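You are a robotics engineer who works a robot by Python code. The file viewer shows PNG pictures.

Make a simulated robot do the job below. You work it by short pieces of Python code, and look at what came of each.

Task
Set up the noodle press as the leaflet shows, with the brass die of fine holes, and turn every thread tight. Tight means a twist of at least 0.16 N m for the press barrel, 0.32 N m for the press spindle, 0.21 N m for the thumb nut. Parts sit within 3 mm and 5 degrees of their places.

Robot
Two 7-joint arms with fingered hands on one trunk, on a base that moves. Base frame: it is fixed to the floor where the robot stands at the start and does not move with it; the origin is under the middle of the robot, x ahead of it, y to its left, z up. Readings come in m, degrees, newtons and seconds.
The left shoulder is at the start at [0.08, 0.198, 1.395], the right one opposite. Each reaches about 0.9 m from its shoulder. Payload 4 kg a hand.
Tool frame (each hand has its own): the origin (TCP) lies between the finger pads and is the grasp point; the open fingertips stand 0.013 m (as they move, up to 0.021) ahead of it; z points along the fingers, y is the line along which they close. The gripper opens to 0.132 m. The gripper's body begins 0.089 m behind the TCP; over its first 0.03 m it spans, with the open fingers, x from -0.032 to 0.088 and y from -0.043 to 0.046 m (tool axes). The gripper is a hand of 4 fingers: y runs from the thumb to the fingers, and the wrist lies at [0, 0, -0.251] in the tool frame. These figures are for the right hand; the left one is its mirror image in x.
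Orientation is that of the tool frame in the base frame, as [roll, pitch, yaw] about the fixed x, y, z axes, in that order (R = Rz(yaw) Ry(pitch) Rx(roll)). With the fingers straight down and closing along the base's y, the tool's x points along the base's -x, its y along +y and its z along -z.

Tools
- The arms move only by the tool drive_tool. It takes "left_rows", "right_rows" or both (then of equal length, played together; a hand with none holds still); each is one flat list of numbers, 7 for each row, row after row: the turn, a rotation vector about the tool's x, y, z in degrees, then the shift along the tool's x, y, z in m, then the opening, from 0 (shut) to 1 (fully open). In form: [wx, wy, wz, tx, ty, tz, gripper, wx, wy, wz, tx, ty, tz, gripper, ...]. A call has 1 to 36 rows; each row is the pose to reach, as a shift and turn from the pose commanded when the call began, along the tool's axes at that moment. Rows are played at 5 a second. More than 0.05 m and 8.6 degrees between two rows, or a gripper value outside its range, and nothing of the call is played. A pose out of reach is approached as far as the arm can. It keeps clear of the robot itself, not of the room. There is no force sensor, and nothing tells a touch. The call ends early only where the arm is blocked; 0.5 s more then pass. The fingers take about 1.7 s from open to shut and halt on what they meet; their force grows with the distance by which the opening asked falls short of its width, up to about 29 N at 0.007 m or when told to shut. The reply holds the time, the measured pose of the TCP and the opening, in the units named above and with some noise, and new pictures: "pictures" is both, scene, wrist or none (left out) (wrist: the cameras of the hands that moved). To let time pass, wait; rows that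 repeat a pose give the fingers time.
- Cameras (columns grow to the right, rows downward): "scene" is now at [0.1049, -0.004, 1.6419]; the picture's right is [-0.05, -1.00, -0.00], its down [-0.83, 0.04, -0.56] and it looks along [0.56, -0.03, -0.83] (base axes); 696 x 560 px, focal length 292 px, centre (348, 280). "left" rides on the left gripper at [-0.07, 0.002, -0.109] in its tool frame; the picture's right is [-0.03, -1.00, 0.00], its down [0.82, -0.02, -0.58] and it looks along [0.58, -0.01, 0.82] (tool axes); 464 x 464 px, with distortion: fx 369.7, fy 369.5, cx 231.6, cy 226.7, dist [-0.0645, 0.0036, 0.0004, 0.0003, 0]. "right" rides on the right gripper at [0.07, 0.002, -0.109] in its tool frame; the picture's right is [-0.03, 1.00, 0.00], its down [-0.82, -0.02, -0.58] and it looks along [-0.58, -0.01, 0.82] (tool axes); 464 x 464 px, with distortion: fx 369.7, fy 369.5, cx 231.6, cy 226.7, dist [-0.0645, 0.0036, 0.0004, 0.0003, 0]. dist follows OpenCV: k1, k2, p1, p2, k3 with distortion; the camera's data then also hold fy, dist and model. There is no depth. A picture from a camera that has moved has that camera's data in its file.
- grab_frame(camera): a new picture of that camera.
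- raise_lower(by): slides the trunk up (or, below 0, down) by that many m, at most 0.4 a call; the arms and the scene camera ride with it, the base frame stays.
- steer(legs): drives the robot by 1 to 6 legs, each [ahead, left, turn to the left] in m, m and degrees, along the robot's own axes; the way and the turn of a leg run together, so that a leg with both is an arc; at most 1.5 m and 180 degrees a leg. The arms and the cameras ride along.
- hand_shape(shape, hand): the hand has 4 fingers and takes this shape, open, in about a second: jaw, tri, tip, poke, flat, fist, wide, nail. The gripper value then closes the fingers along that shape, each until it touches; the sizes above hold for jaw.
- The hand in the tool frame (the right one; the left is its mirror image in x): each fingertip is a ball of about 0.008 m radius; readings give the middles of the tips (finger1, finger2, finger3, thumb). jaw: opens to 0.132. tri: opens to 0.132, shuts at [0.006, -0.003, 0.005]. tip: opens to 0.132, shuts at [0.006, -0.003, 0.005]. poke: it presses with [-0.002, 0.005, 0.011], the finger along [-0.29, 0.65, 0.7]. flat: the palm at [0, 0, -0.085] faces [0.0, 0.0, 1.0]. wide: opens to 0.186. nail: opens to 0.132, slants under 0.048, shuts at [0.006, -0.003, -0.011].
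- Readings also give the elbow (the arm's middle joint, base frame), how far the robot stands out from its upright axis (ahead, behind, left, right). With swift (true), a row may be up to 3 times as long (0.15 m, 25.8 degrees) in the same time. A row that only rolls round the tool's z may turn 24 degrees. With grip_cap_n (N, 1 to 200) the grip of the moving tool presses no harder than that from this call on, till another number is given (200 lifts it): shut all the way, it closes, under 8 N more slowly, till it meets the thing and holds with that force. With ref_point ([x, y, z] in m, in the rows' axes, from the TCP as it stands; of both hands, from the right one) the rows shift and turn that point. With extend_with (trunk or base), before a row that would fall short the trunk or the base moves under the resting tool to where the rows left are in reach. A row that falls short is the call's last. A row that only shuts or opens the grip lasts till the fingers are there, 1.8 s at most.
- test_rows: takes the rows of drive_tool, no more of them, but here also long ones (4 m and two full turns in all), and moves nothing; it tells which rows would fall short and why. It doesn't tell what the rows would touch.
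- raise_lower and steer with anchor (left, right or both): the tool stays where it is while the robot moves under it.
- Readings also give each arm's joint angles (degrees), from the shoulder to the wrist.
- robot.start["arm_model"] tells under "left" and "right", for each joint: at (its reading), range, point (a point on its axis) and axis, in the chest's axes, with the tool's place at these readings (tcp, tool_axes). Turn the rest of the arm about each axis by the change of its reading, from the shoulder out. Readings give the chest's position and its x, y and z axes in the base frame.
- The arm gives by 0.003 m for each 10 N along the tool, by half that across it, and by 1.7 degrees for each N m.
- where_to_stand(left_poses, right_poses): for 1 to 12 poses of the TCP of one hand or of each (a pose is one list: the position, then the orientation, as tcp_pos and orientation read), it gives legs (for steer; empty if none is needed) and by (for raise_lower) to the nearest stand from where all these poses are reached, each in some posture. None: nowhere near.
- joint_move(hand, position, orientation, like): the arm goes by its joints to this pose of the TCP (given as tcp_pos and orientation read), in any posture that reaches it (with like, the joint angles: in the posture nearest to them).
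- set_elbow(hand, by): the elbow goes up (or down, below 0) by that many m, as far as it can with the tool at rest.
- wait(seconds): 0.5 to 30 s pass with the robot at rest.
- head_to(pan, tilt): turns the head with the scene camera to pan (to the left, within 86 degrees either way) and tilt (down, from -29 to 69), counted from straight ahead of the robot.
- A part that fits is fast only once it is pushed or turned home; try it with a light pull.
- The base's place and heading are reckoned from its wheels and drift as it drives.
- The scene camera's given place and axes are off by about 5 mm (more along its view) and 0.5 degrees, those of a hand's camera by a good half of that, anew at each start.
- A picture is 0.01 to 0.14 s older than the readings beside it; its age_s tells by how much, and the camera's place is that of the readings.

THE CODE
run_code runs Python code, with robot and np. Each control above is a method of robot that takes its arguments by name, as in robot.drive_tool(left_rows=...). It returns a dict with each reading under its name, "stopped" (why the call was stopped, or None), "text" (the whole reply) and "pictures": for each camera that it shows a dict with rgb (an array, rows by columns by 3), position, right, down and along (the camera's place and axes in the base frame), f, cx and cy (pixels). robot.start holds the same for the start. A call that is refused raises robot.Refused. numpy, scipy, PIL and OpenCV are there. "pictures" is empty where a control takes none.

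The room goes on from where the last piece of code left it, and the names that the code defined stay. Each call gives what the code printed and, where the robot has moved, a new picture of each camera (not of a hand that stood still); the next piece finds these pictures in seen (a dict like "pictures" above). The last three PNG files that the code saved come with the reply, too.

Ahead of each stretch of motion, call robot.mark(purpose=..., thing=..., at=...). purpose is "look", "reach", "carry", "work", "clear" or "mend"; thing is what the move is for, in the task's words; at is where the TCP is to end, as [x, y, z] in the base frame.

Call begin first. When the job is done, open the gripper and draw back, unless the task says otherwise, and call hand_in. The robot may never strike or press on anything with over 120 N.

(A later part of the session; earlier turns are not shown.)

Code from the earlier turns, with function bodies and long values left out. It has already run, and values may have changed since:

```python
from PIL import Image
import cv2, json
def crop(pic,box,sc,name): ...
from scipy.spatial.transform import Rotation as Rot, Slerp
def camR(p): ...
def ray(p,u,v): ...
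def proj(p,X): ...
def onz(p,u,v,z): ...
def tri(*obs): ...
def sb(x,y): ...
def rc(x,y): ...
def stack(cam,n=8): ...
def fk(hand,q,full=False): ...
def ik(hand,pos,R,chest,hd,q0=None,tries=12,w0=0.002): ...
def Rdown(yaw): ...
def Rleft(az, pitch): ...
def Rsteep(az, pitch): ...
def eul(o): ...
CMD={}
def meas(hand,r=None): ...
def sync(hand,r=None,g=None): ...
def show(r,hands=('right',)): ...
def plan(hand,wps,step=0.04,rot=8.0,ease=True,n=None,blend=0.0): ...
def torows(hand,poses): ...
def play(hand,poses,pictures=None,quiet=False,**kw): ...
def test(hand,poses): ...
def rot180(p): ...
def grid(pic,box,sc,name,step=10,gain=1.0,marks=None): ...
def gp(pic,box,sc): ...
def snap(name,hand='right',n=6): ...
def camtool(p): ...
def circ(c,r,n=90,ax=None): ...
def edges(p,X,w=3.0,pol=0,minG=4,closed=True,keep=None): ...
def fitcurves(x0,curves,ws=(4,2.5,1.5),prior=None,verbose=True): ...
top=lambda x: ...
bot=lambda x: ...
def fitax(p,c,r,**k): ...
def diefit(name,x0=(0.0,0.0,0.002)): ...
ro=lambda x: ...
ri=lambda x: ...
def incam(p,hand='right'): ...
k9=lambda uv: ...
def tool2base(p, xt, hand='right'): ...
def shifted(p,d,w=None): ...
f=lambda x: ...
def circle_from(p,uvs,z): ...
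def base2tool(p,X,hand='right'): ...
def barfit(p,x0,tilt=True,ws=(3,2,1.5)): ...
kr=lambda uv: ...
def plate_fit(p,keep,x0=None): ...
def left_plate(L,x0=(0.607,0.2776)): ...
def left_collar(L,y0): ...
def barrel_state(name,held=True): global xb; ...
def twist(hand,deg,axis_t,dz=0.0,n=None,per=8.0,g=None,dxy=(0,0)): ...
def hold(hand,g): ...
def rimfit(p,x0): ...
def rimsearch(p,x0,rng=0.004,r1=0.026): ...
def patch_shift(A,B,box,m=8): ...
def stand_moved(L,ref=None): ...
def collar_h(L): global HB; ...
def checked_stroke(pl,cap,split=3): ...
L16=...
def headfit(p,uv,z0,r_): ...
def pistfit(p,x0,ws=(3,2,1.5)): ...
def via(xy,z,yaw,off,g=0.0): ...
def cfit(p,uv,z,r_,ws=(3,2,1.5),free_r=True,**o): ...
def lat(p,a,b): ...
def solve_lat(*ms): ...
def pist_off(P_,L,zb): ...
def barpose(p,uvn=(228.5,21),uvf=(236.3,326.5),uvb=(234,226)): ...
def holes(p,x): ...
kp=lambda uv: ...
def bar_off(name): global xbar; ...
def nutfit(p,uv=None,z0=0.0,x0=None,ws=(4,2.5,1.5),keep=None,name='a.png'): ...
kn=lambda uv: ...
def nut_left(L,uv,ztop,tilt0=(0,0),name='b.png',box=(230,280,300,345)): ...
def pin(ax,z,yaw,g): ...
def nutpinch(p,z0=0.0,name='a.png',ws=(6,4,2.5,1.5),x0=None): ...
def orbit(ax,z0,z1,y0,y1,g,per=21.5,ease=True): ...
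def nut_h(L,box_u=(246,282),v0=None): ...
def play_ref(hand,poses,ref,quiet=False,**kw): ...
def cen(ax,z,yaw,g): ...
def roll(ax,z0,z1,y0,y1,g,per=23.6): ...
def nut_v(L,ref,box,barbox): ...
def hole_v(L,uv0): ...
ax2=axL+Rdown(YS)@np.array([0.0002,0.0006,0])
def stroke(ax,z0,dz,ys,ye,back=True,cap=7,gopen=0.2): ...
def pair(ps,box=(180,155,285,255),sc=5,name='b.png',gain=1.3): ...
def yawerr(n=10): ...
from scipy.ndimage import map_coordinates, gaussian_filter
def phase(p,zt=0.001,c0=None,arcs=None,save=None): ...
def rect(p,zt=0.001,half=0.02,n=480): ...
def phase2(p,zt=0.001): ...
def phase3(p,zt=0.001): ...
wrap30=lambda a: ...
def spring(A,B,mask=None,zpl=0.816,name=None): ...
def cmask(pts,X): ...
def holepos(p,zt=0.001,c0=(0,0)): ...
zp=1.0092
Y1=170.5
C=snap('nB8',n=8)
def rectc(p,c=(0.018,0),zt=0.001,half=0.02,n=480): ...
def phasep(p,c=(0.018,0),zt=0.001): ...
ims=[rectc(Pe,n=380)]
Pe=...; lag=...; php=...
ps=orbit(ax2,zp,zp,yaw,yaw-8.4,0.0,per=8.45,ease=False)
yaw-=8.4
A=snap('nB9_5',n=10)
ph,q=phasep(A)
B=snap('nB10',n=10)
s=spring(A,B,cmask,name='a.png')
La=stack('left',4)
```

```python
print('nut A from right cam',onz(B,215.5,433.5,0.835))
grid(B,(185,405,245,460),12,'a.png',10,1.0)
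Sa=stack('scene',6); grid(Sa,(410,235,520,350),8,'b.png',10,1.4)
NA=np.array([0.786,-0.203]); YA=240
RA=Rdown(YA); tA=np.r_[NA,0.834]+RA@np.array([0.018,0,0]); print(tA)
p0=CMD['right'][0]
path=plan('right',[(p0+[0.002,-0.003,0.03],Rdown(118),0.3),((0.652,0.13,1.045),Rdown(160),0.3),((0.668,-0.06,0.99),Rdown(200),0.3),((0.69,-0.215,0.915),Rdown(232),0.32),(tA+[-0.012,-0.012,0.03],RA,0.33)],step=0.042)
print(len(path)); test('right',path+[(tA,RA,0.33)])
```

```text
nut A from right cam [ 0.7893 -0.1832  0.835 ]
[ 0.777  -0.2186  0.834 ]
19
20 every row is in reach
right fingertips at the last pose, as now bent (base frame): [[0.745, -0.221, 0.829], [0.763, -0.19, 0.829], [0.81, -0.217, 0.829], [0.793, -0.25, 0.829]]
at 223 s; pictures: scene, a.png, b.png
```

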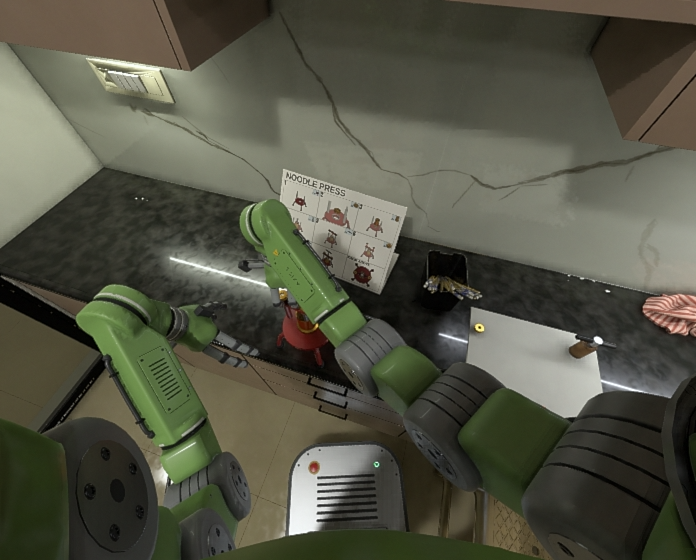

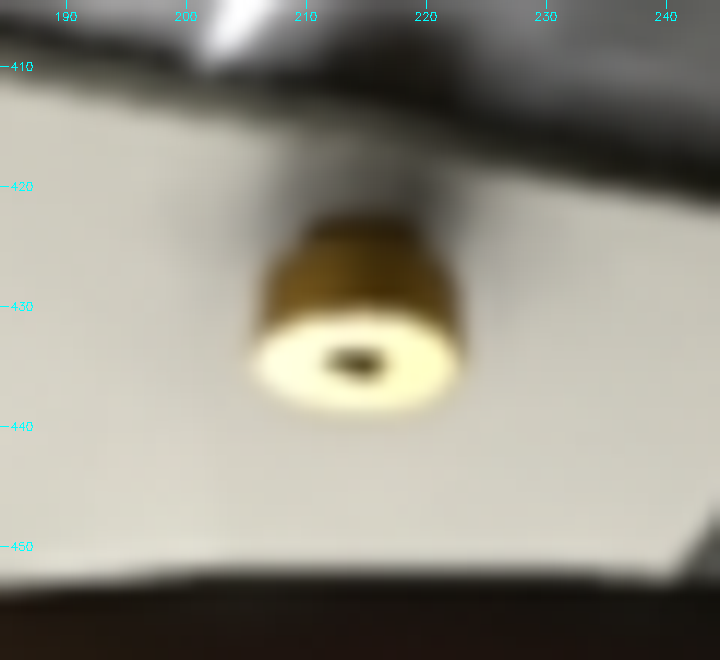

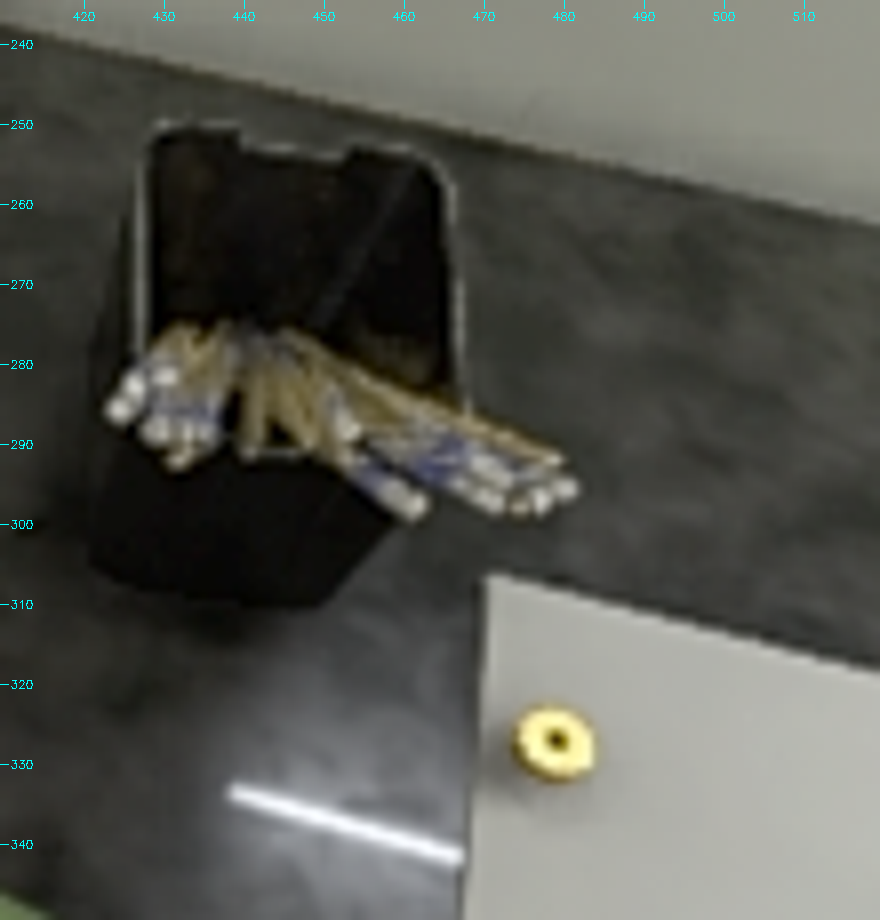

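```python
path=plan('right',[(p0+[0.002,-0.003,0.03],Rdown(118),0.3),((0.652,0.13,1.045),Rdown(160),0.3),((0.666,-0.06,0.99),Rdown(200),0.3),((0.682,-0.215,0.915),Rdown(232),0.32),(tA+[-0.010,-0.010,0.028],RA,0.33)],step=0.042)
robot.mark(purpose='reach',thing='thumb nut',at=[float(v) for v in tA])
r=play('right',path)
H1=snap('nA1',n=8); Image.fromarray(H1['rgb']).resize((928,928),Image.BICUBIC).save('a.png')
print(proj(H1,[0.786,-0.203,0.835]))
```

```text
t 228.5 stopped None
  right [0.769, -0.2294, 0.8622] [179.6, 0.0, -119.8] w 0.0434 q [34.0, -3.3, 46.4, 46.3, 145.1, 108.9, -17.3]
  err mm [ 2.     -0.8115  0.2   ] deg [0.2  0.35 0.2 ]
[228.1599 232.9625]
at 228 s; pictures: scene, right, a.png
```

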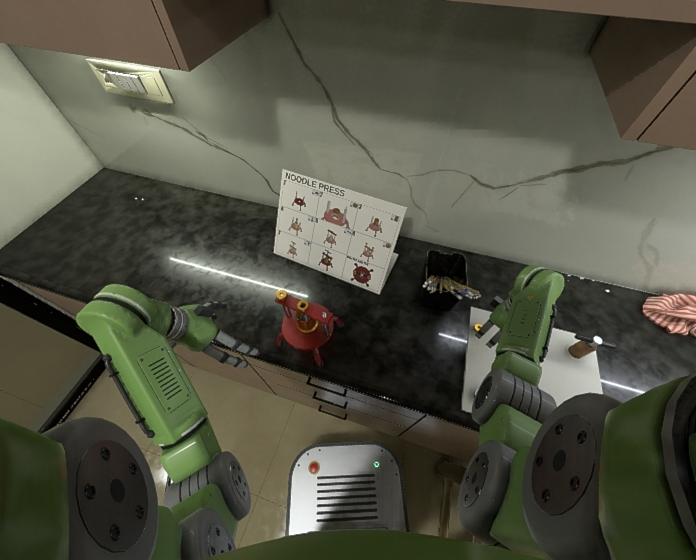

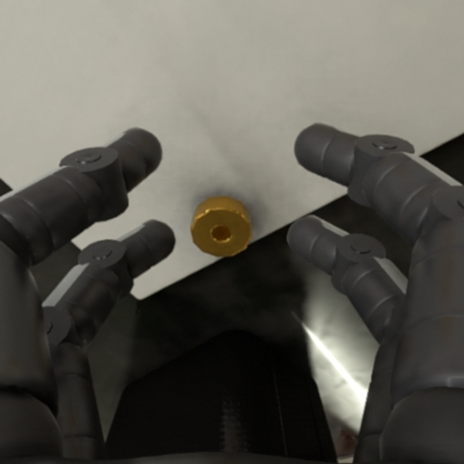

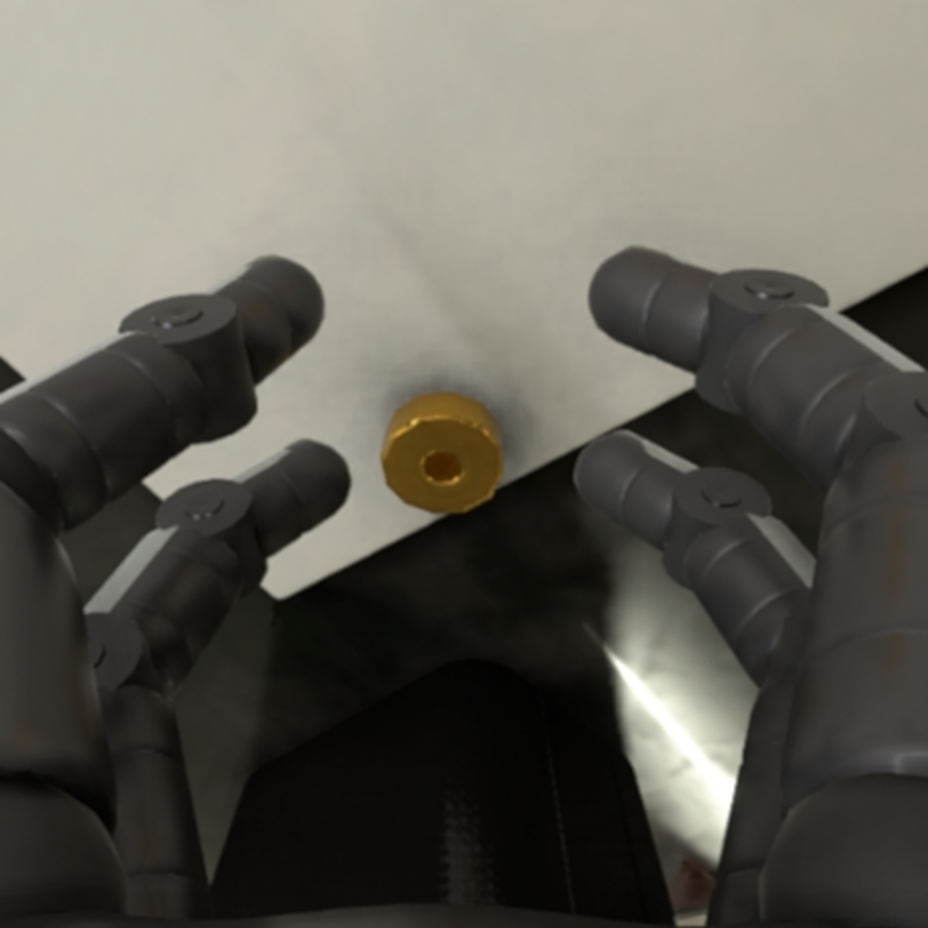

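```python
q=incam(H1); zt=0.8622-0.835
c=onz(q,220.7,233.3,zt); print(c)
x=fitcurves(c[:2],[(q,lambda x:circ(np.array([x[0],x[1],zt+0.0003]),0.0139,72),dict()),(q,lambda x:circ(np.array([x[0],x[1],zt]),0.0043,30),dict(pol=1))],ws=(3,2,1.5))
xf=fitcurves(np.r_[x,zt],[(q,lambda x:circ(x+[0,0,0.0003],0.0141,72),dict())],ws=(2,1.5))
print(phasep(H1,x,zt))
Image.fromarray(rectc(H1,x,zt)).save('a.png')
grid(H1,(175,185,265,270),9,'b.png',10,1.2,proj(q,circ(np.r_[x,zt],0.0139,36)))
pm,Rm=meas('right'); print(pm+Rm@np.r_[x,zt], CMD['right'][0]+CMD['right'][1]@np.r_[x,zt])
```

```text
[-0.0308 -0.0049  0.0272]
fit [-0.0308 -0.0047] med px 0.37 n [49, 30]
fit [-0.033  -0.0048  0.0299] med px 0.25 n [47]
(np.float64(-3.8146389490079797), np.float64(0.3233573828901739))
[ 0.7882 -0.205   0.835 ] [ 0.7865 -0.2043  0.8348]
at 228 s; pictures: a.png, b.png
```

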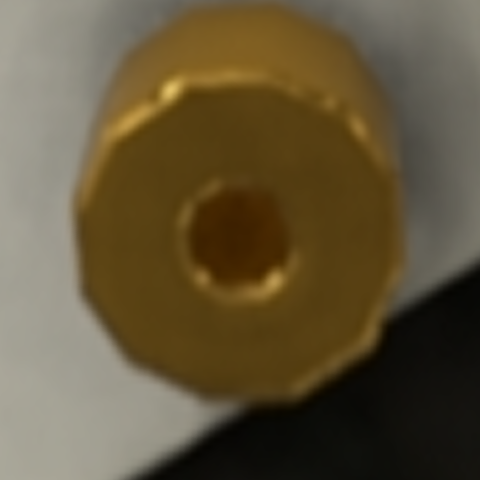

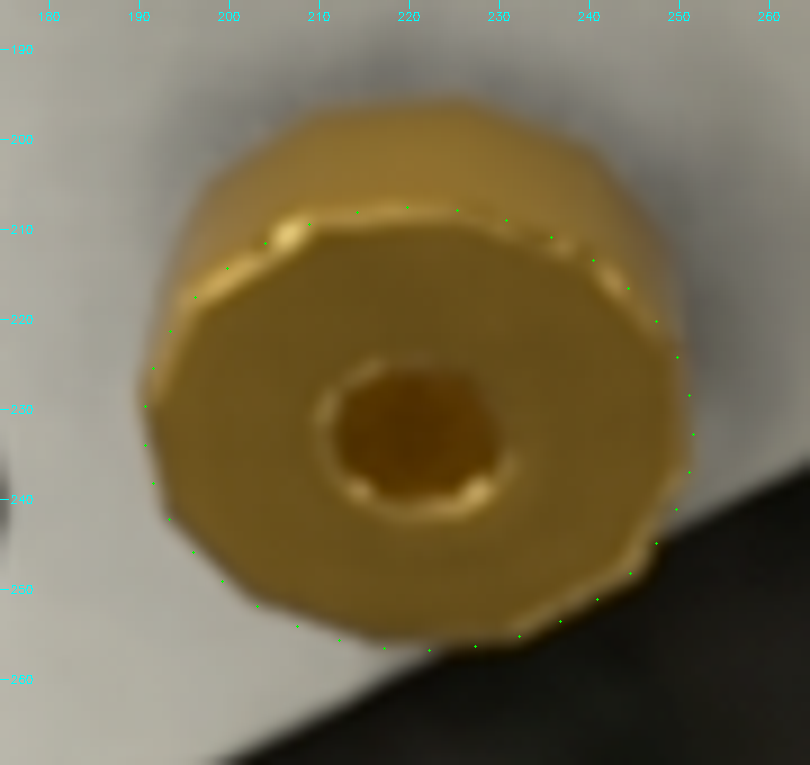

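```python
NA=(CMD['right'][0]+CMD['right'][1]@np.array([-0.032,-0.0047,0]))[:2]; print(NA)
def pinf(ax,z,yaw,g):
    R=Rdown(yaw); return (np.r_[ax[:2],z]+R@np.array([0.0183,0,0]),R,g)
YA=245
a=pinf(NA,0.852,YA,0.31); b=pinf(NA,0.834,YA,0.30)
robot.mark(purpose='reach',thing='thumb nut',at=[float(v) for v in b[0]])
r=play('right',plan('right',[a,b],step=0.012))
H2=snap('nA2',n=8); q=incam(H2); zt=0.0005
x=fitcurves([-0.0183,0],[(q,lambda x:circ(np.array([x[0],x[1],zt+0.0003]),0.0139,72),dict()),(q,lambda x:circ(np.array([x[0],x[1],zt]),0.0043,30),dict(pol=1))],ws=(5,3,2,1.5))
print(phasep(H2,x,zt),np.round(r['right_fingertips'],4).tolist())
tp=np.array(r['right_fingertips'])
grid(H2,(140,190,320,300),6,'b.png',10,1.2,np.vstack([proj(q,circ(np.r_[x,zt],0.0139,36)),proj(q,tp)]))
```

```text
[ 0.7871 -0.2032]
t 229.9 stopped None
  right [0.7819, -0.2207, 0.8325] [-180.0, -0.2, -114.9] w 0.0403 q [32.6, 2.2, 39.8, 42.4, 148.4, 101.7, -17.5]
  err mm [ 2.5636 -0.8889 -1.5   ] deg [-0.18  0.08  0.1 ]
fit [-0.0204 -0.0001] med px 0.44 n [64, 17]
(np.float64(-0.6500481948396075), np.float64(0.31624628595515064)) [[0.0182, 0.0279, 0.0052], [-0.0177, 0.0275, 0.0051], [-0.0177, -0.028, 0.0053], [0.0185, -0.0281, 0.0053]]
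at 230 s; pictures: scene, right, b.png
```

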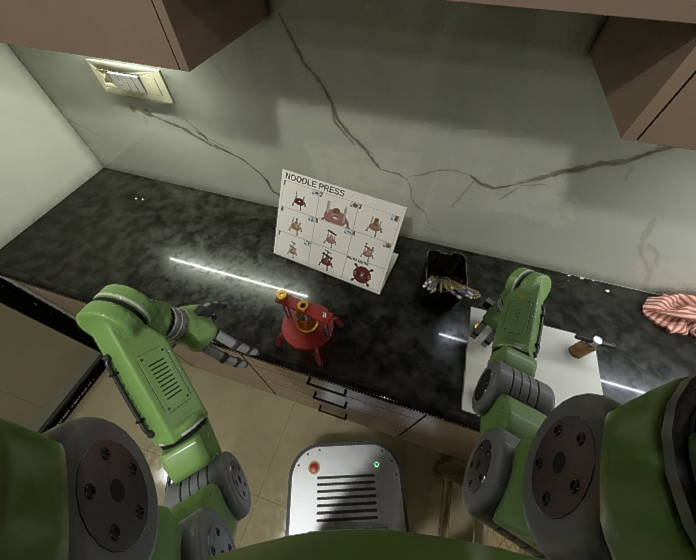

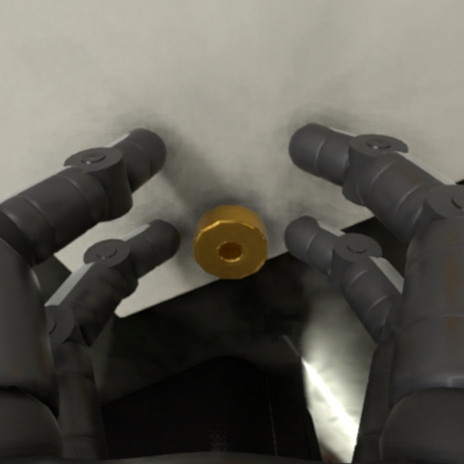

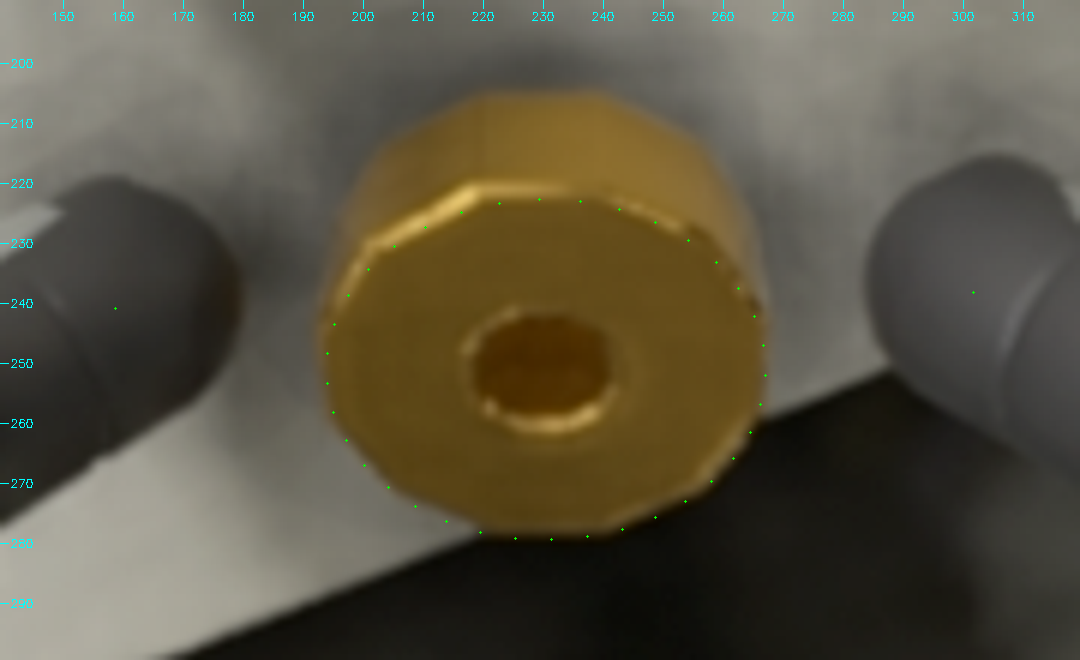

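```python
p0,R0,_=CMD['right']; p1=p0+R0@np.array([-0.0007,0,-0.0006])
ps=[(p1,R0,0.26)]+[(p1,R0,0.0)]*4+[(p1+[0,0,0.004],R0,0.0),(p1+[0,0,0.011],R0,0.0),(p1+[-0.004,-0.003,0.02],R0,0.0),(p1+[-0.012,-0.008,0.028],R0,0.0)]
robot.mark(purpose='carry',thing='thumb nut',at=[0.597,0.205,1.012])
r=play('right',ps,grip_cap_n=10)
H3=snap('nA3',n=8); q=incam(H3); tp=np.array(r['right_fingertips']); print(tp.round(4).tolist())
grid(H3,(140,150,320,300),6,'b.png',10,1.2,proj(q,tp))
```

```text
t 234.0 stopped None
  right [0.7674, -0.2291, 0.8613] [-179.8, 0.0, -114.9] w 0.0056 q [33.8, -4.6, 48.9, 44.5, 145.7, 107.5, -21.3]
  err mm [-0.2322 -1.9233 -1.3   ] deg [-0.08 -0.18  0.1 ]
[[0.0177, 0.0053, 0.0049], [-0.0178, 0.0187, 0.0047], [-0.0179, -0.0184, 0.0047], [0.0185, -0.0052, 0.0041]]
at 234 s; pictures: scene, right, b.png
```

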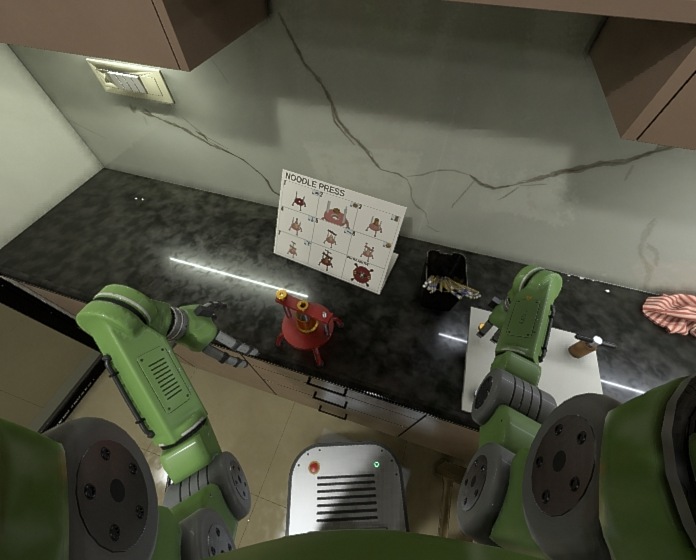

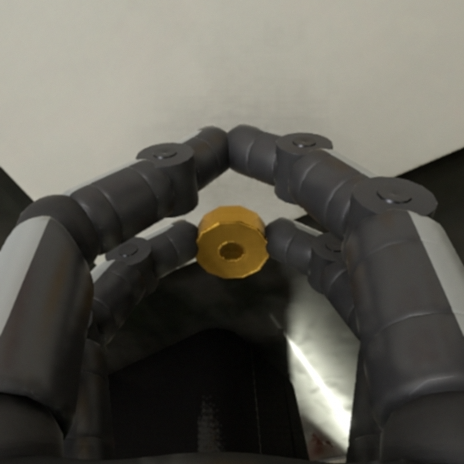

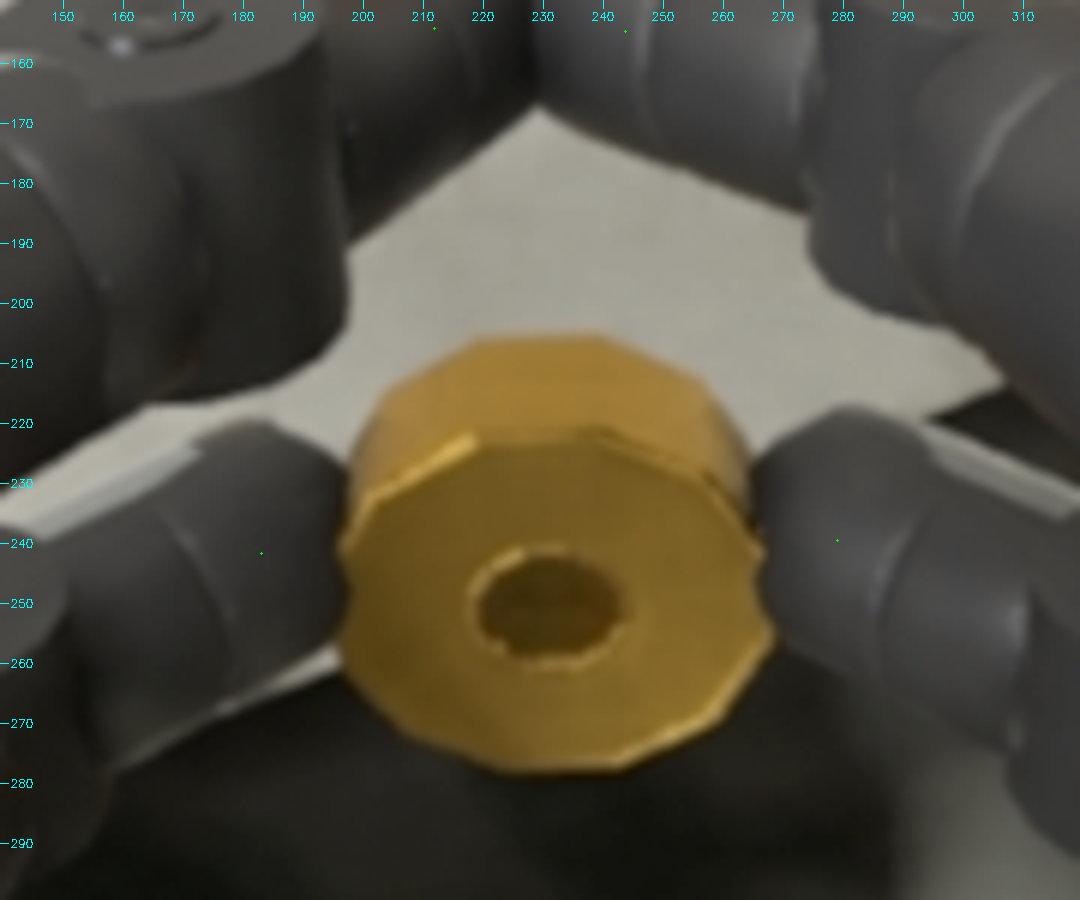

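```python
axR=ax2[:2]-0.1225*np.array([np.cos(np.radians(85)),np.sin(np.radians(85))]); print(axR)
YP=270
hv=pinf(axR,1.033,YP,0.0)
path=plan('right',[((0.695,-0.225,0.90),Rdown(245),0.0),((0.664,-0.06,0.99),Rdown(252),0.0),((0.635,0.11,1.04),Rdown(264),0.0),hv],step=0.04)
test('right',path+[pinf(axR,1.012,YP,0.0)])
res=robot.test_rows(right_rows=torows('right',path+[pinf(axR,1.012,YP,0.0)]))['text']
if 'every row is in reach' in res:
    robot.mark(purpose='carry',thing='thumb nut',at=[float(v) for v in pinf(axR,1.013,YP,0.0)[0]])
    r=play('right',path)
    H4=snap('nA4',n=8); La=stack('left',8)
    grid(H4,(150,140,310,300),6,'b.png',10,1.2)
    grid(La,(80,270,180,380),9,'a.png',10,1.8)
```

```text
[0.5973 0.2227]
17 every row is in reach
right fingertips at the last pose, as now bent (base frame): [[0.593, 0.186, 1.007], [0.579, 0.222, 1.006], [0.617, 0.222, 1.006], [0.603, 0.186, 1.006]]
t 238.2 stopped None
  right [0.597, 0.2062, 1.0306] [179.8, 0.0, -89.9] w 0.0056 q [-31.5, -11.0, 70.4, 53.0, 120.5, 147.2, -6.2]
  err mm [-0.3261  1.7795 -2.4   ] deg [-0.   0.2  0.1]
at 238 s; pictures: scene, right, b.png, a.png
```

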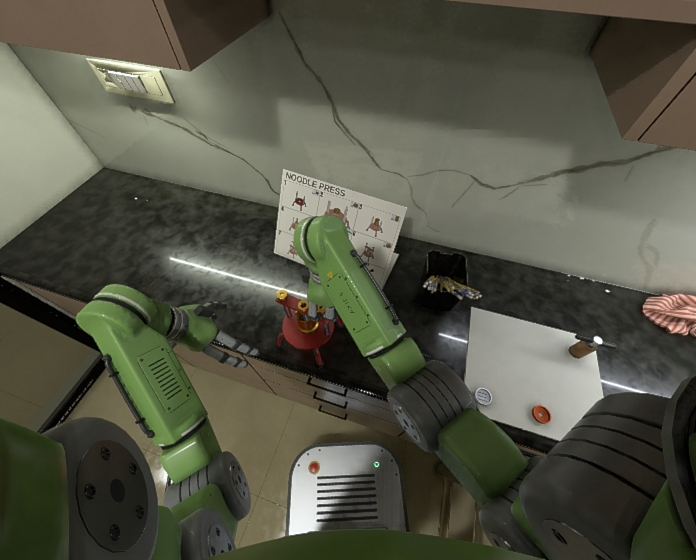

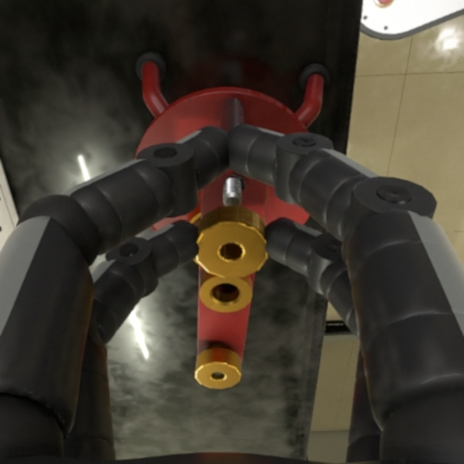

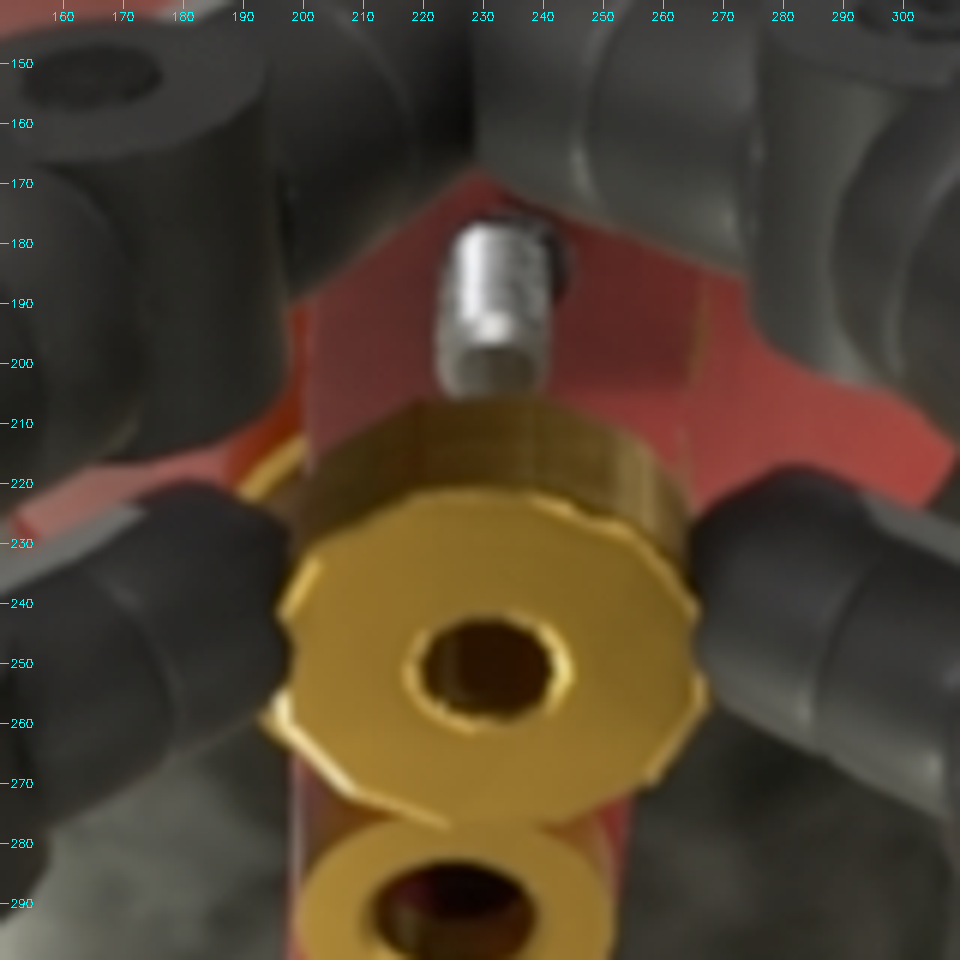

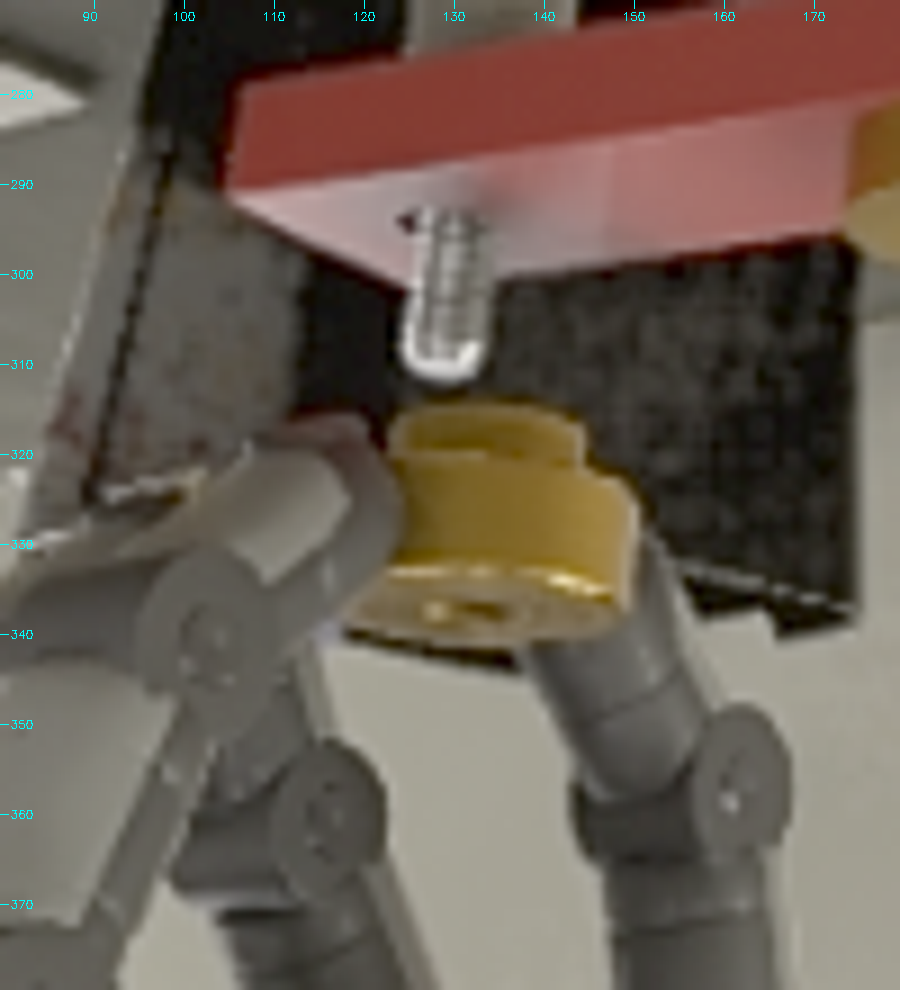

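```python
q=incam(H4); Rc=CMD['right'][1]
# right camera, in the tool frame
nt=onz(q,230.7,250.6,-0.0005); stt=onz(q,231.3,202.0,1.0306-1.006); print('tool: nut top',nt,'stud tip',stt,'diff base',(Rc@(stt-nt))*1000)
# left camera
sL=onz(La,128.8,310.3,1.006); print('stud by left',sL)
def at_range(p,uv,ref):
    o=np.array(p['position']); d=onz(p,*uv,ref[2])-o; v=ref[:2]-o[:2]; v/=np.linalg.norm(v); return o+d*((ref[:2]-o[:2])@v)/(d[:2]@v)
sL=at_range(La,(128.8,310.3),np.r_[0.5985,0.2215,1.006]); sB=at_range(La,(130.3,293.5),sL)
nb=at_range(La,(133.7,317.3),sL); ntp=at_range(La,(132.6,337.3),sL)
print('stud tip',sL,'stud foot',sB,'\nnut bottom',nb,'nut top',ntp)
v=sL[:2]-La['position'][:2]; v/=np.linalg.norm(v); nL=np.array([-v[1],v[0]])
print('left lateral dir',nL,'stud-nutbottom',nL@(sL-nb)[:2]*1000,'stud-nuttop',nL@(sL-ntp)[:2]*1000,'foot-tip',nL@(sB-sL)[:2]*1000)
grid(La,(110,285,160,345),16,'a.png',5,1.5,np.array([(128.8,310.3),(130.3,293.5),(133.7,317.3),(132.6,337.3)]))
x=fitcurves([nt[0],nt[1],0,0],[(q,lambda x:circ(np.array([x[0],x[1],-0.0003]),0.0138,72,np.array([x[2],x[3],1])/np.linalg.norm([x[2],x[3],1])),dict(keep=lambda uv:abs(uv[:,0]-231)<30)),
  (q,lambda x:circ(np.array([x[0],x[1],-0.0005])+0.010*np.array([x[2],x[3],1]),0.0138,72,np.array([x[2],x[3],1])/np.linalg.norm([x[2],x[3],1])),dict(keep=lambda uv:(abs(uv[:,0]-231)<28)&(uv[:,1]<225)))],ws=(2.5,1.5))
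q2=incam(H2)
x2=fitcurves([nt[0],nt[1],0,0],[(q2,lambda x:circ(np.array([x[0],x[1],-0.0003]),0.0138,72,np.array([x[2],x[3],1])/np.linalg.norm([x[2],x[3],1])),dict(keep=lambda uv:abs(uv[:,0]-231)<30)),
  (q2,lambda x:circ(np.array([x[0],x[1],-0.0005])+0.010*np.array([x[2],x[3],1]),0.0138,72,np.array([x[2],x[3],1])/np.linalg.norm([x[2],x[3],1])),dict(keep=lambda uv:(abs(uv[:,0]-231)<28)&(uv[:,1]<225)))],ws=(2.5,1.5))
print('tilt held',np.degrees(x[2:]),'on mat',np.degrees(x2[2:]))
```

```text
tool: nut top [-0.0186  0.     -0.0005] stud tip [-0.0126  0.0004  0.0246] diff base [ -0.3694  -6.0003 -25.1   ]
stud by left [0.6056 0.2136 1.006 ]
stud tip [0.5981 0.2211 1.009 ] stud foot [0.5975 0.2205 0.9941] 
nut bottom [0.6015 0.2245 1.0146] nut top [0.6024 0.2254 1.0314]
left lateral dir [0.7033 0.7109] stud-nutbottom -4.862727949268493 stud-nuttop -6.137541305693865 foot-tip -0.772125084247868
fit [-0.0189 -0.0001  0.0109  0.0128] med px 0.42 n [40, 16]
fit [-0.0188  0.0002 -0.0394  0.0007] med px 0.53 n [39, 12]
tilt held [0.6232 0.736 ] on mat [-2.2573  0.0414]
at 238 s; pictures: a.png
```

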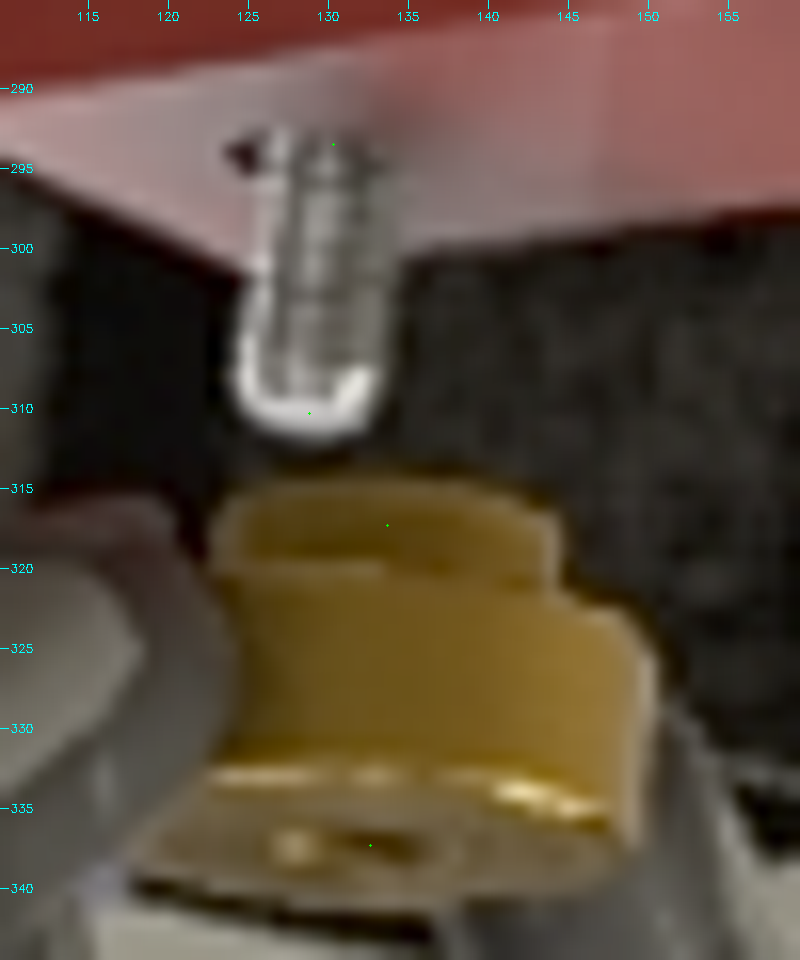

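```python
p0,R0,_=CMD['right']; p1=p0+[-0.0005,-0.0063,-0.0045]
r=play('right',[(p0+[-0.0004,-0.005,-0.002],R0,0.0),(p1,R0,0.0)])
H5=snap('nA5',n=8); La=stack('left',8)
grid(H5,(180,150,290,290),7,'b.png',10,1.2)
grid(La,(105,285,155,345),16,'a.png',5,1.5)
```

```text
t 239.1 stopped None
  right [0.598, 0.198, 1.0267] [179.8, 0.0, -89.9] w 0.0056 q [-30.9, -12.7, 70.7, 54.2, 120.7, 147.0, -6.6]
  err mm [ 1.1739 -0.1205 -1.8   ] deg [-0.   0.2  0.1]
at 239 s; pictures: scene, right, b.png, a.png
```

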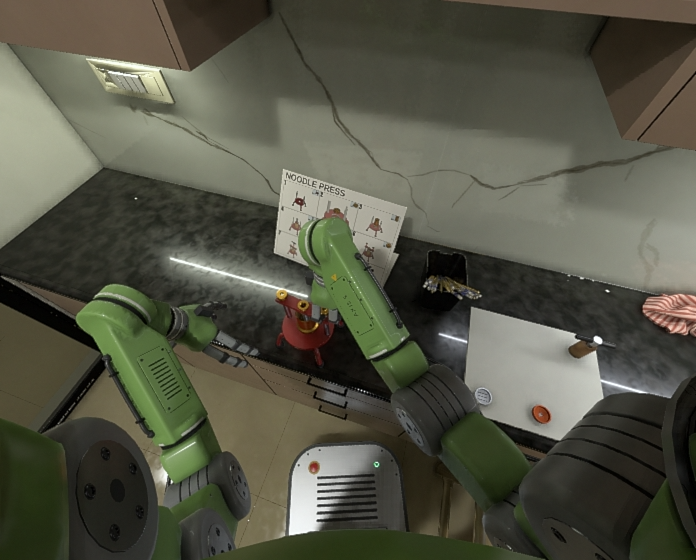

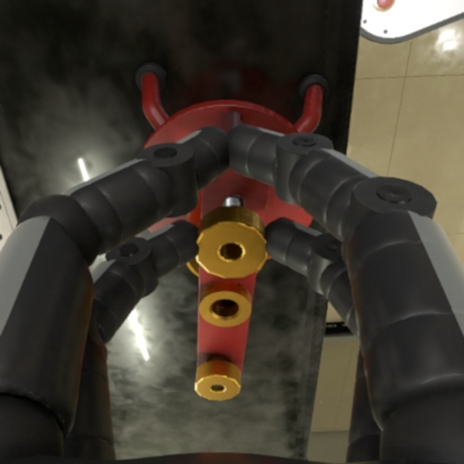

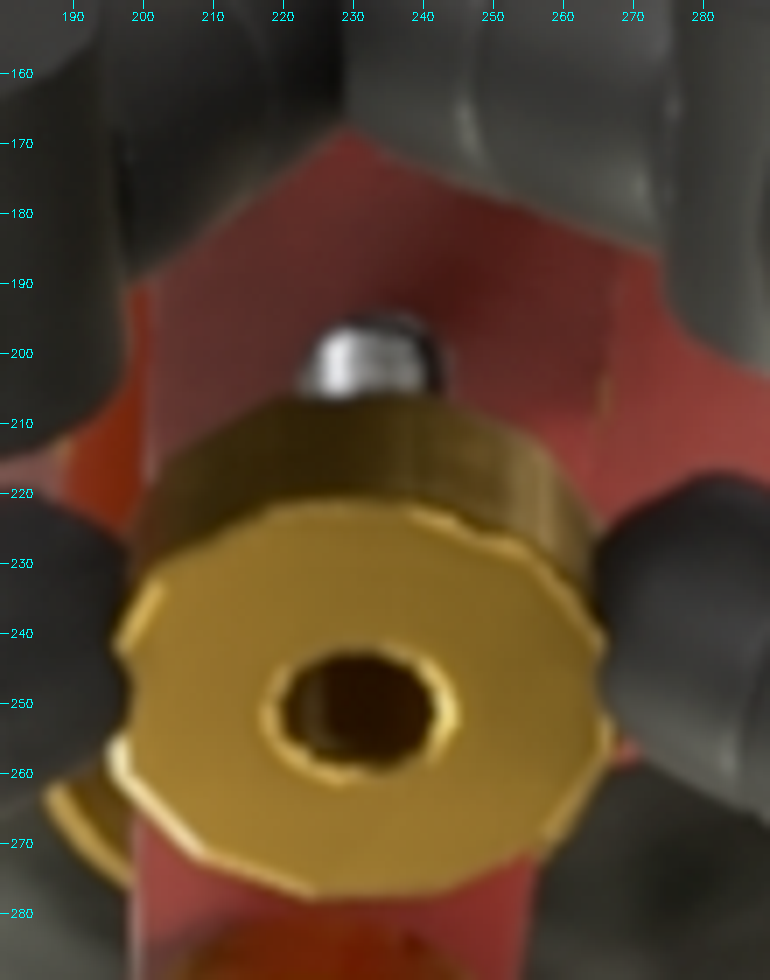

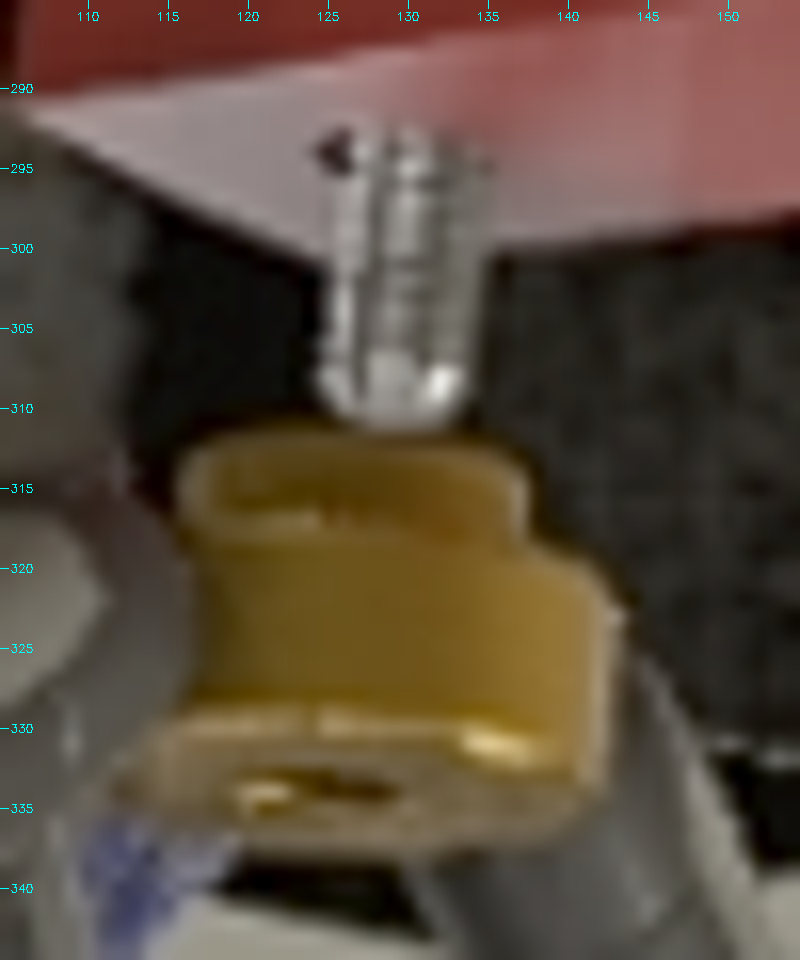

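```python
p0,R0,_=CMD['right']; p1=p0+[-0.0003,0.0022,-0.0012]
r=play('right',[(p1,R0,0.0)])
H5=snap('nA6',n=8); La=stack('left',8)
grid(H5,(180,150,290,290),7,'b.png',10,1.2)
grid(La,(105,285,155,345),16,'a.png',5,1.5)
```

```text
t 239.6 stopped None
  right [0.5949, 0.2002, 1.0258] [179.8, 0.0, -89.9] w 0.0056 q [-31.1, -12.4, 70.4, 54.2, 120.8, 146.9, -6.3]
  err mm [-1.6261 -0.1205 -1.5   ] deg [-0.   0.2  0.1]
at 240 s; pictures: scene, b.png, a.png
```

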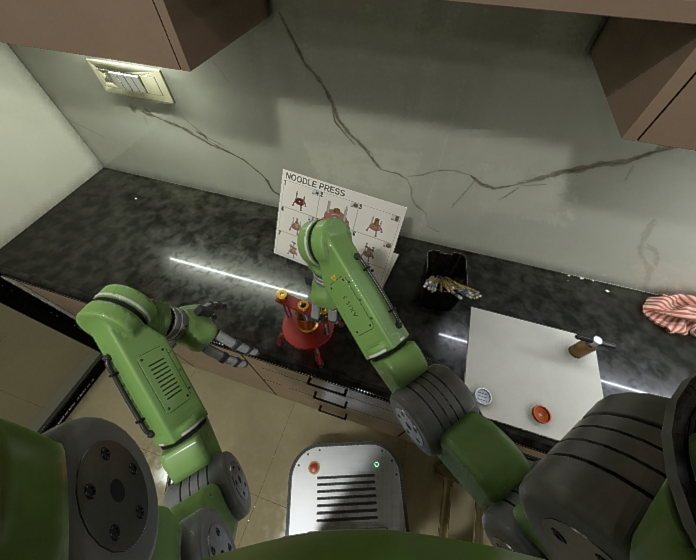

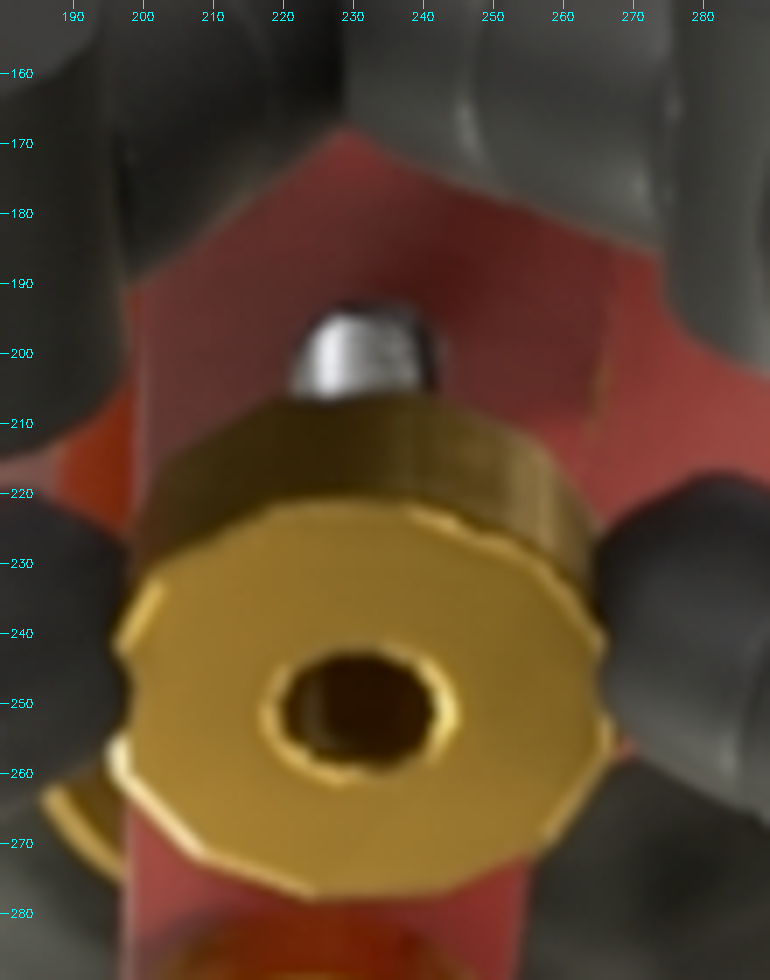

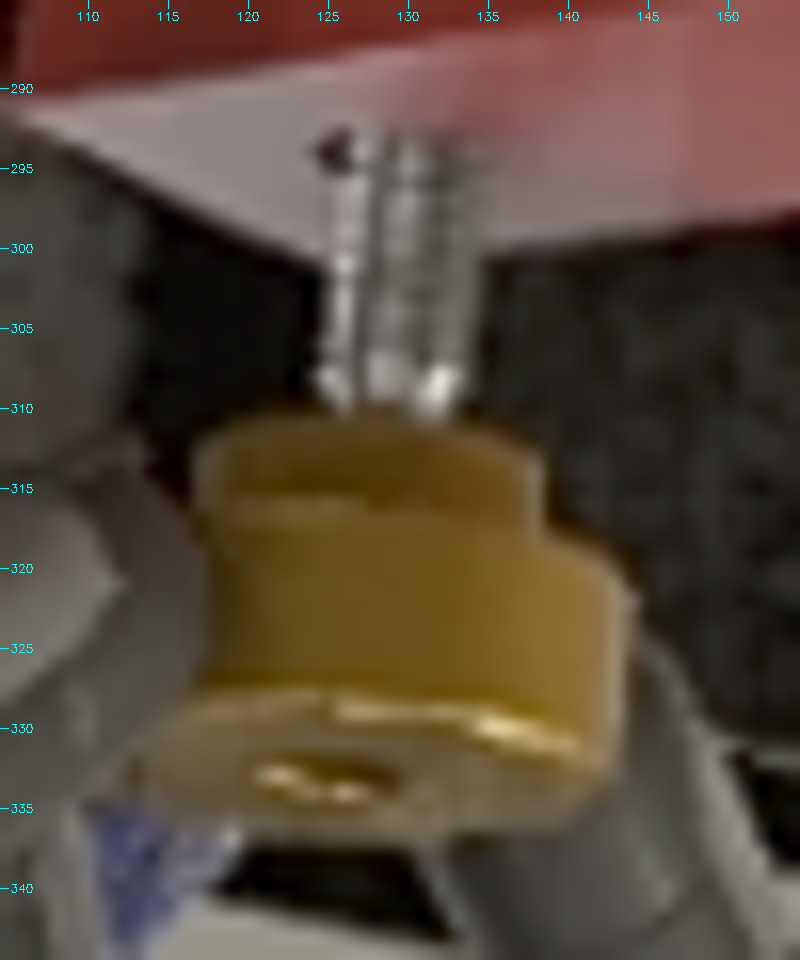

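```python
p0,R0,_=CMD['right']; d=np.array([0.0002,0.001,0])
r=play('right',[(p0+d+[0,0,-0.001],R0,0.0),(p0+d+[0,0,-0.0033],R0,0.0),(p0+d+[0,0,-0.006],R0,0.0)])
H6=snap('nA7',n=8); La=stack('left',8)
grid(H6,(180,150,290,290),6,'b.png',10,1.2)
grid(La,(105,285,155,345),14,'a.png',5,1.5); print(stand_moved(La,L16))
```

```text
t 240.7 stopped None
  right [0.5969, 0.2012, 1.0193] [179.8, 0.0, -89.9] w 0.0056 q [-31.1, -11.9, 68.7, 54.8, 121.8, 145.6, -5.3]
  err mm [ 0.1739 -0.1205 -2.    ] deg [-0.   0.2  0.1]
   feet shift px [-0.41 -0.12] [-0.05 -0.05] match 0.98
0.40544587
at 241 s; pictures: scene, right, b.png, a.png
```

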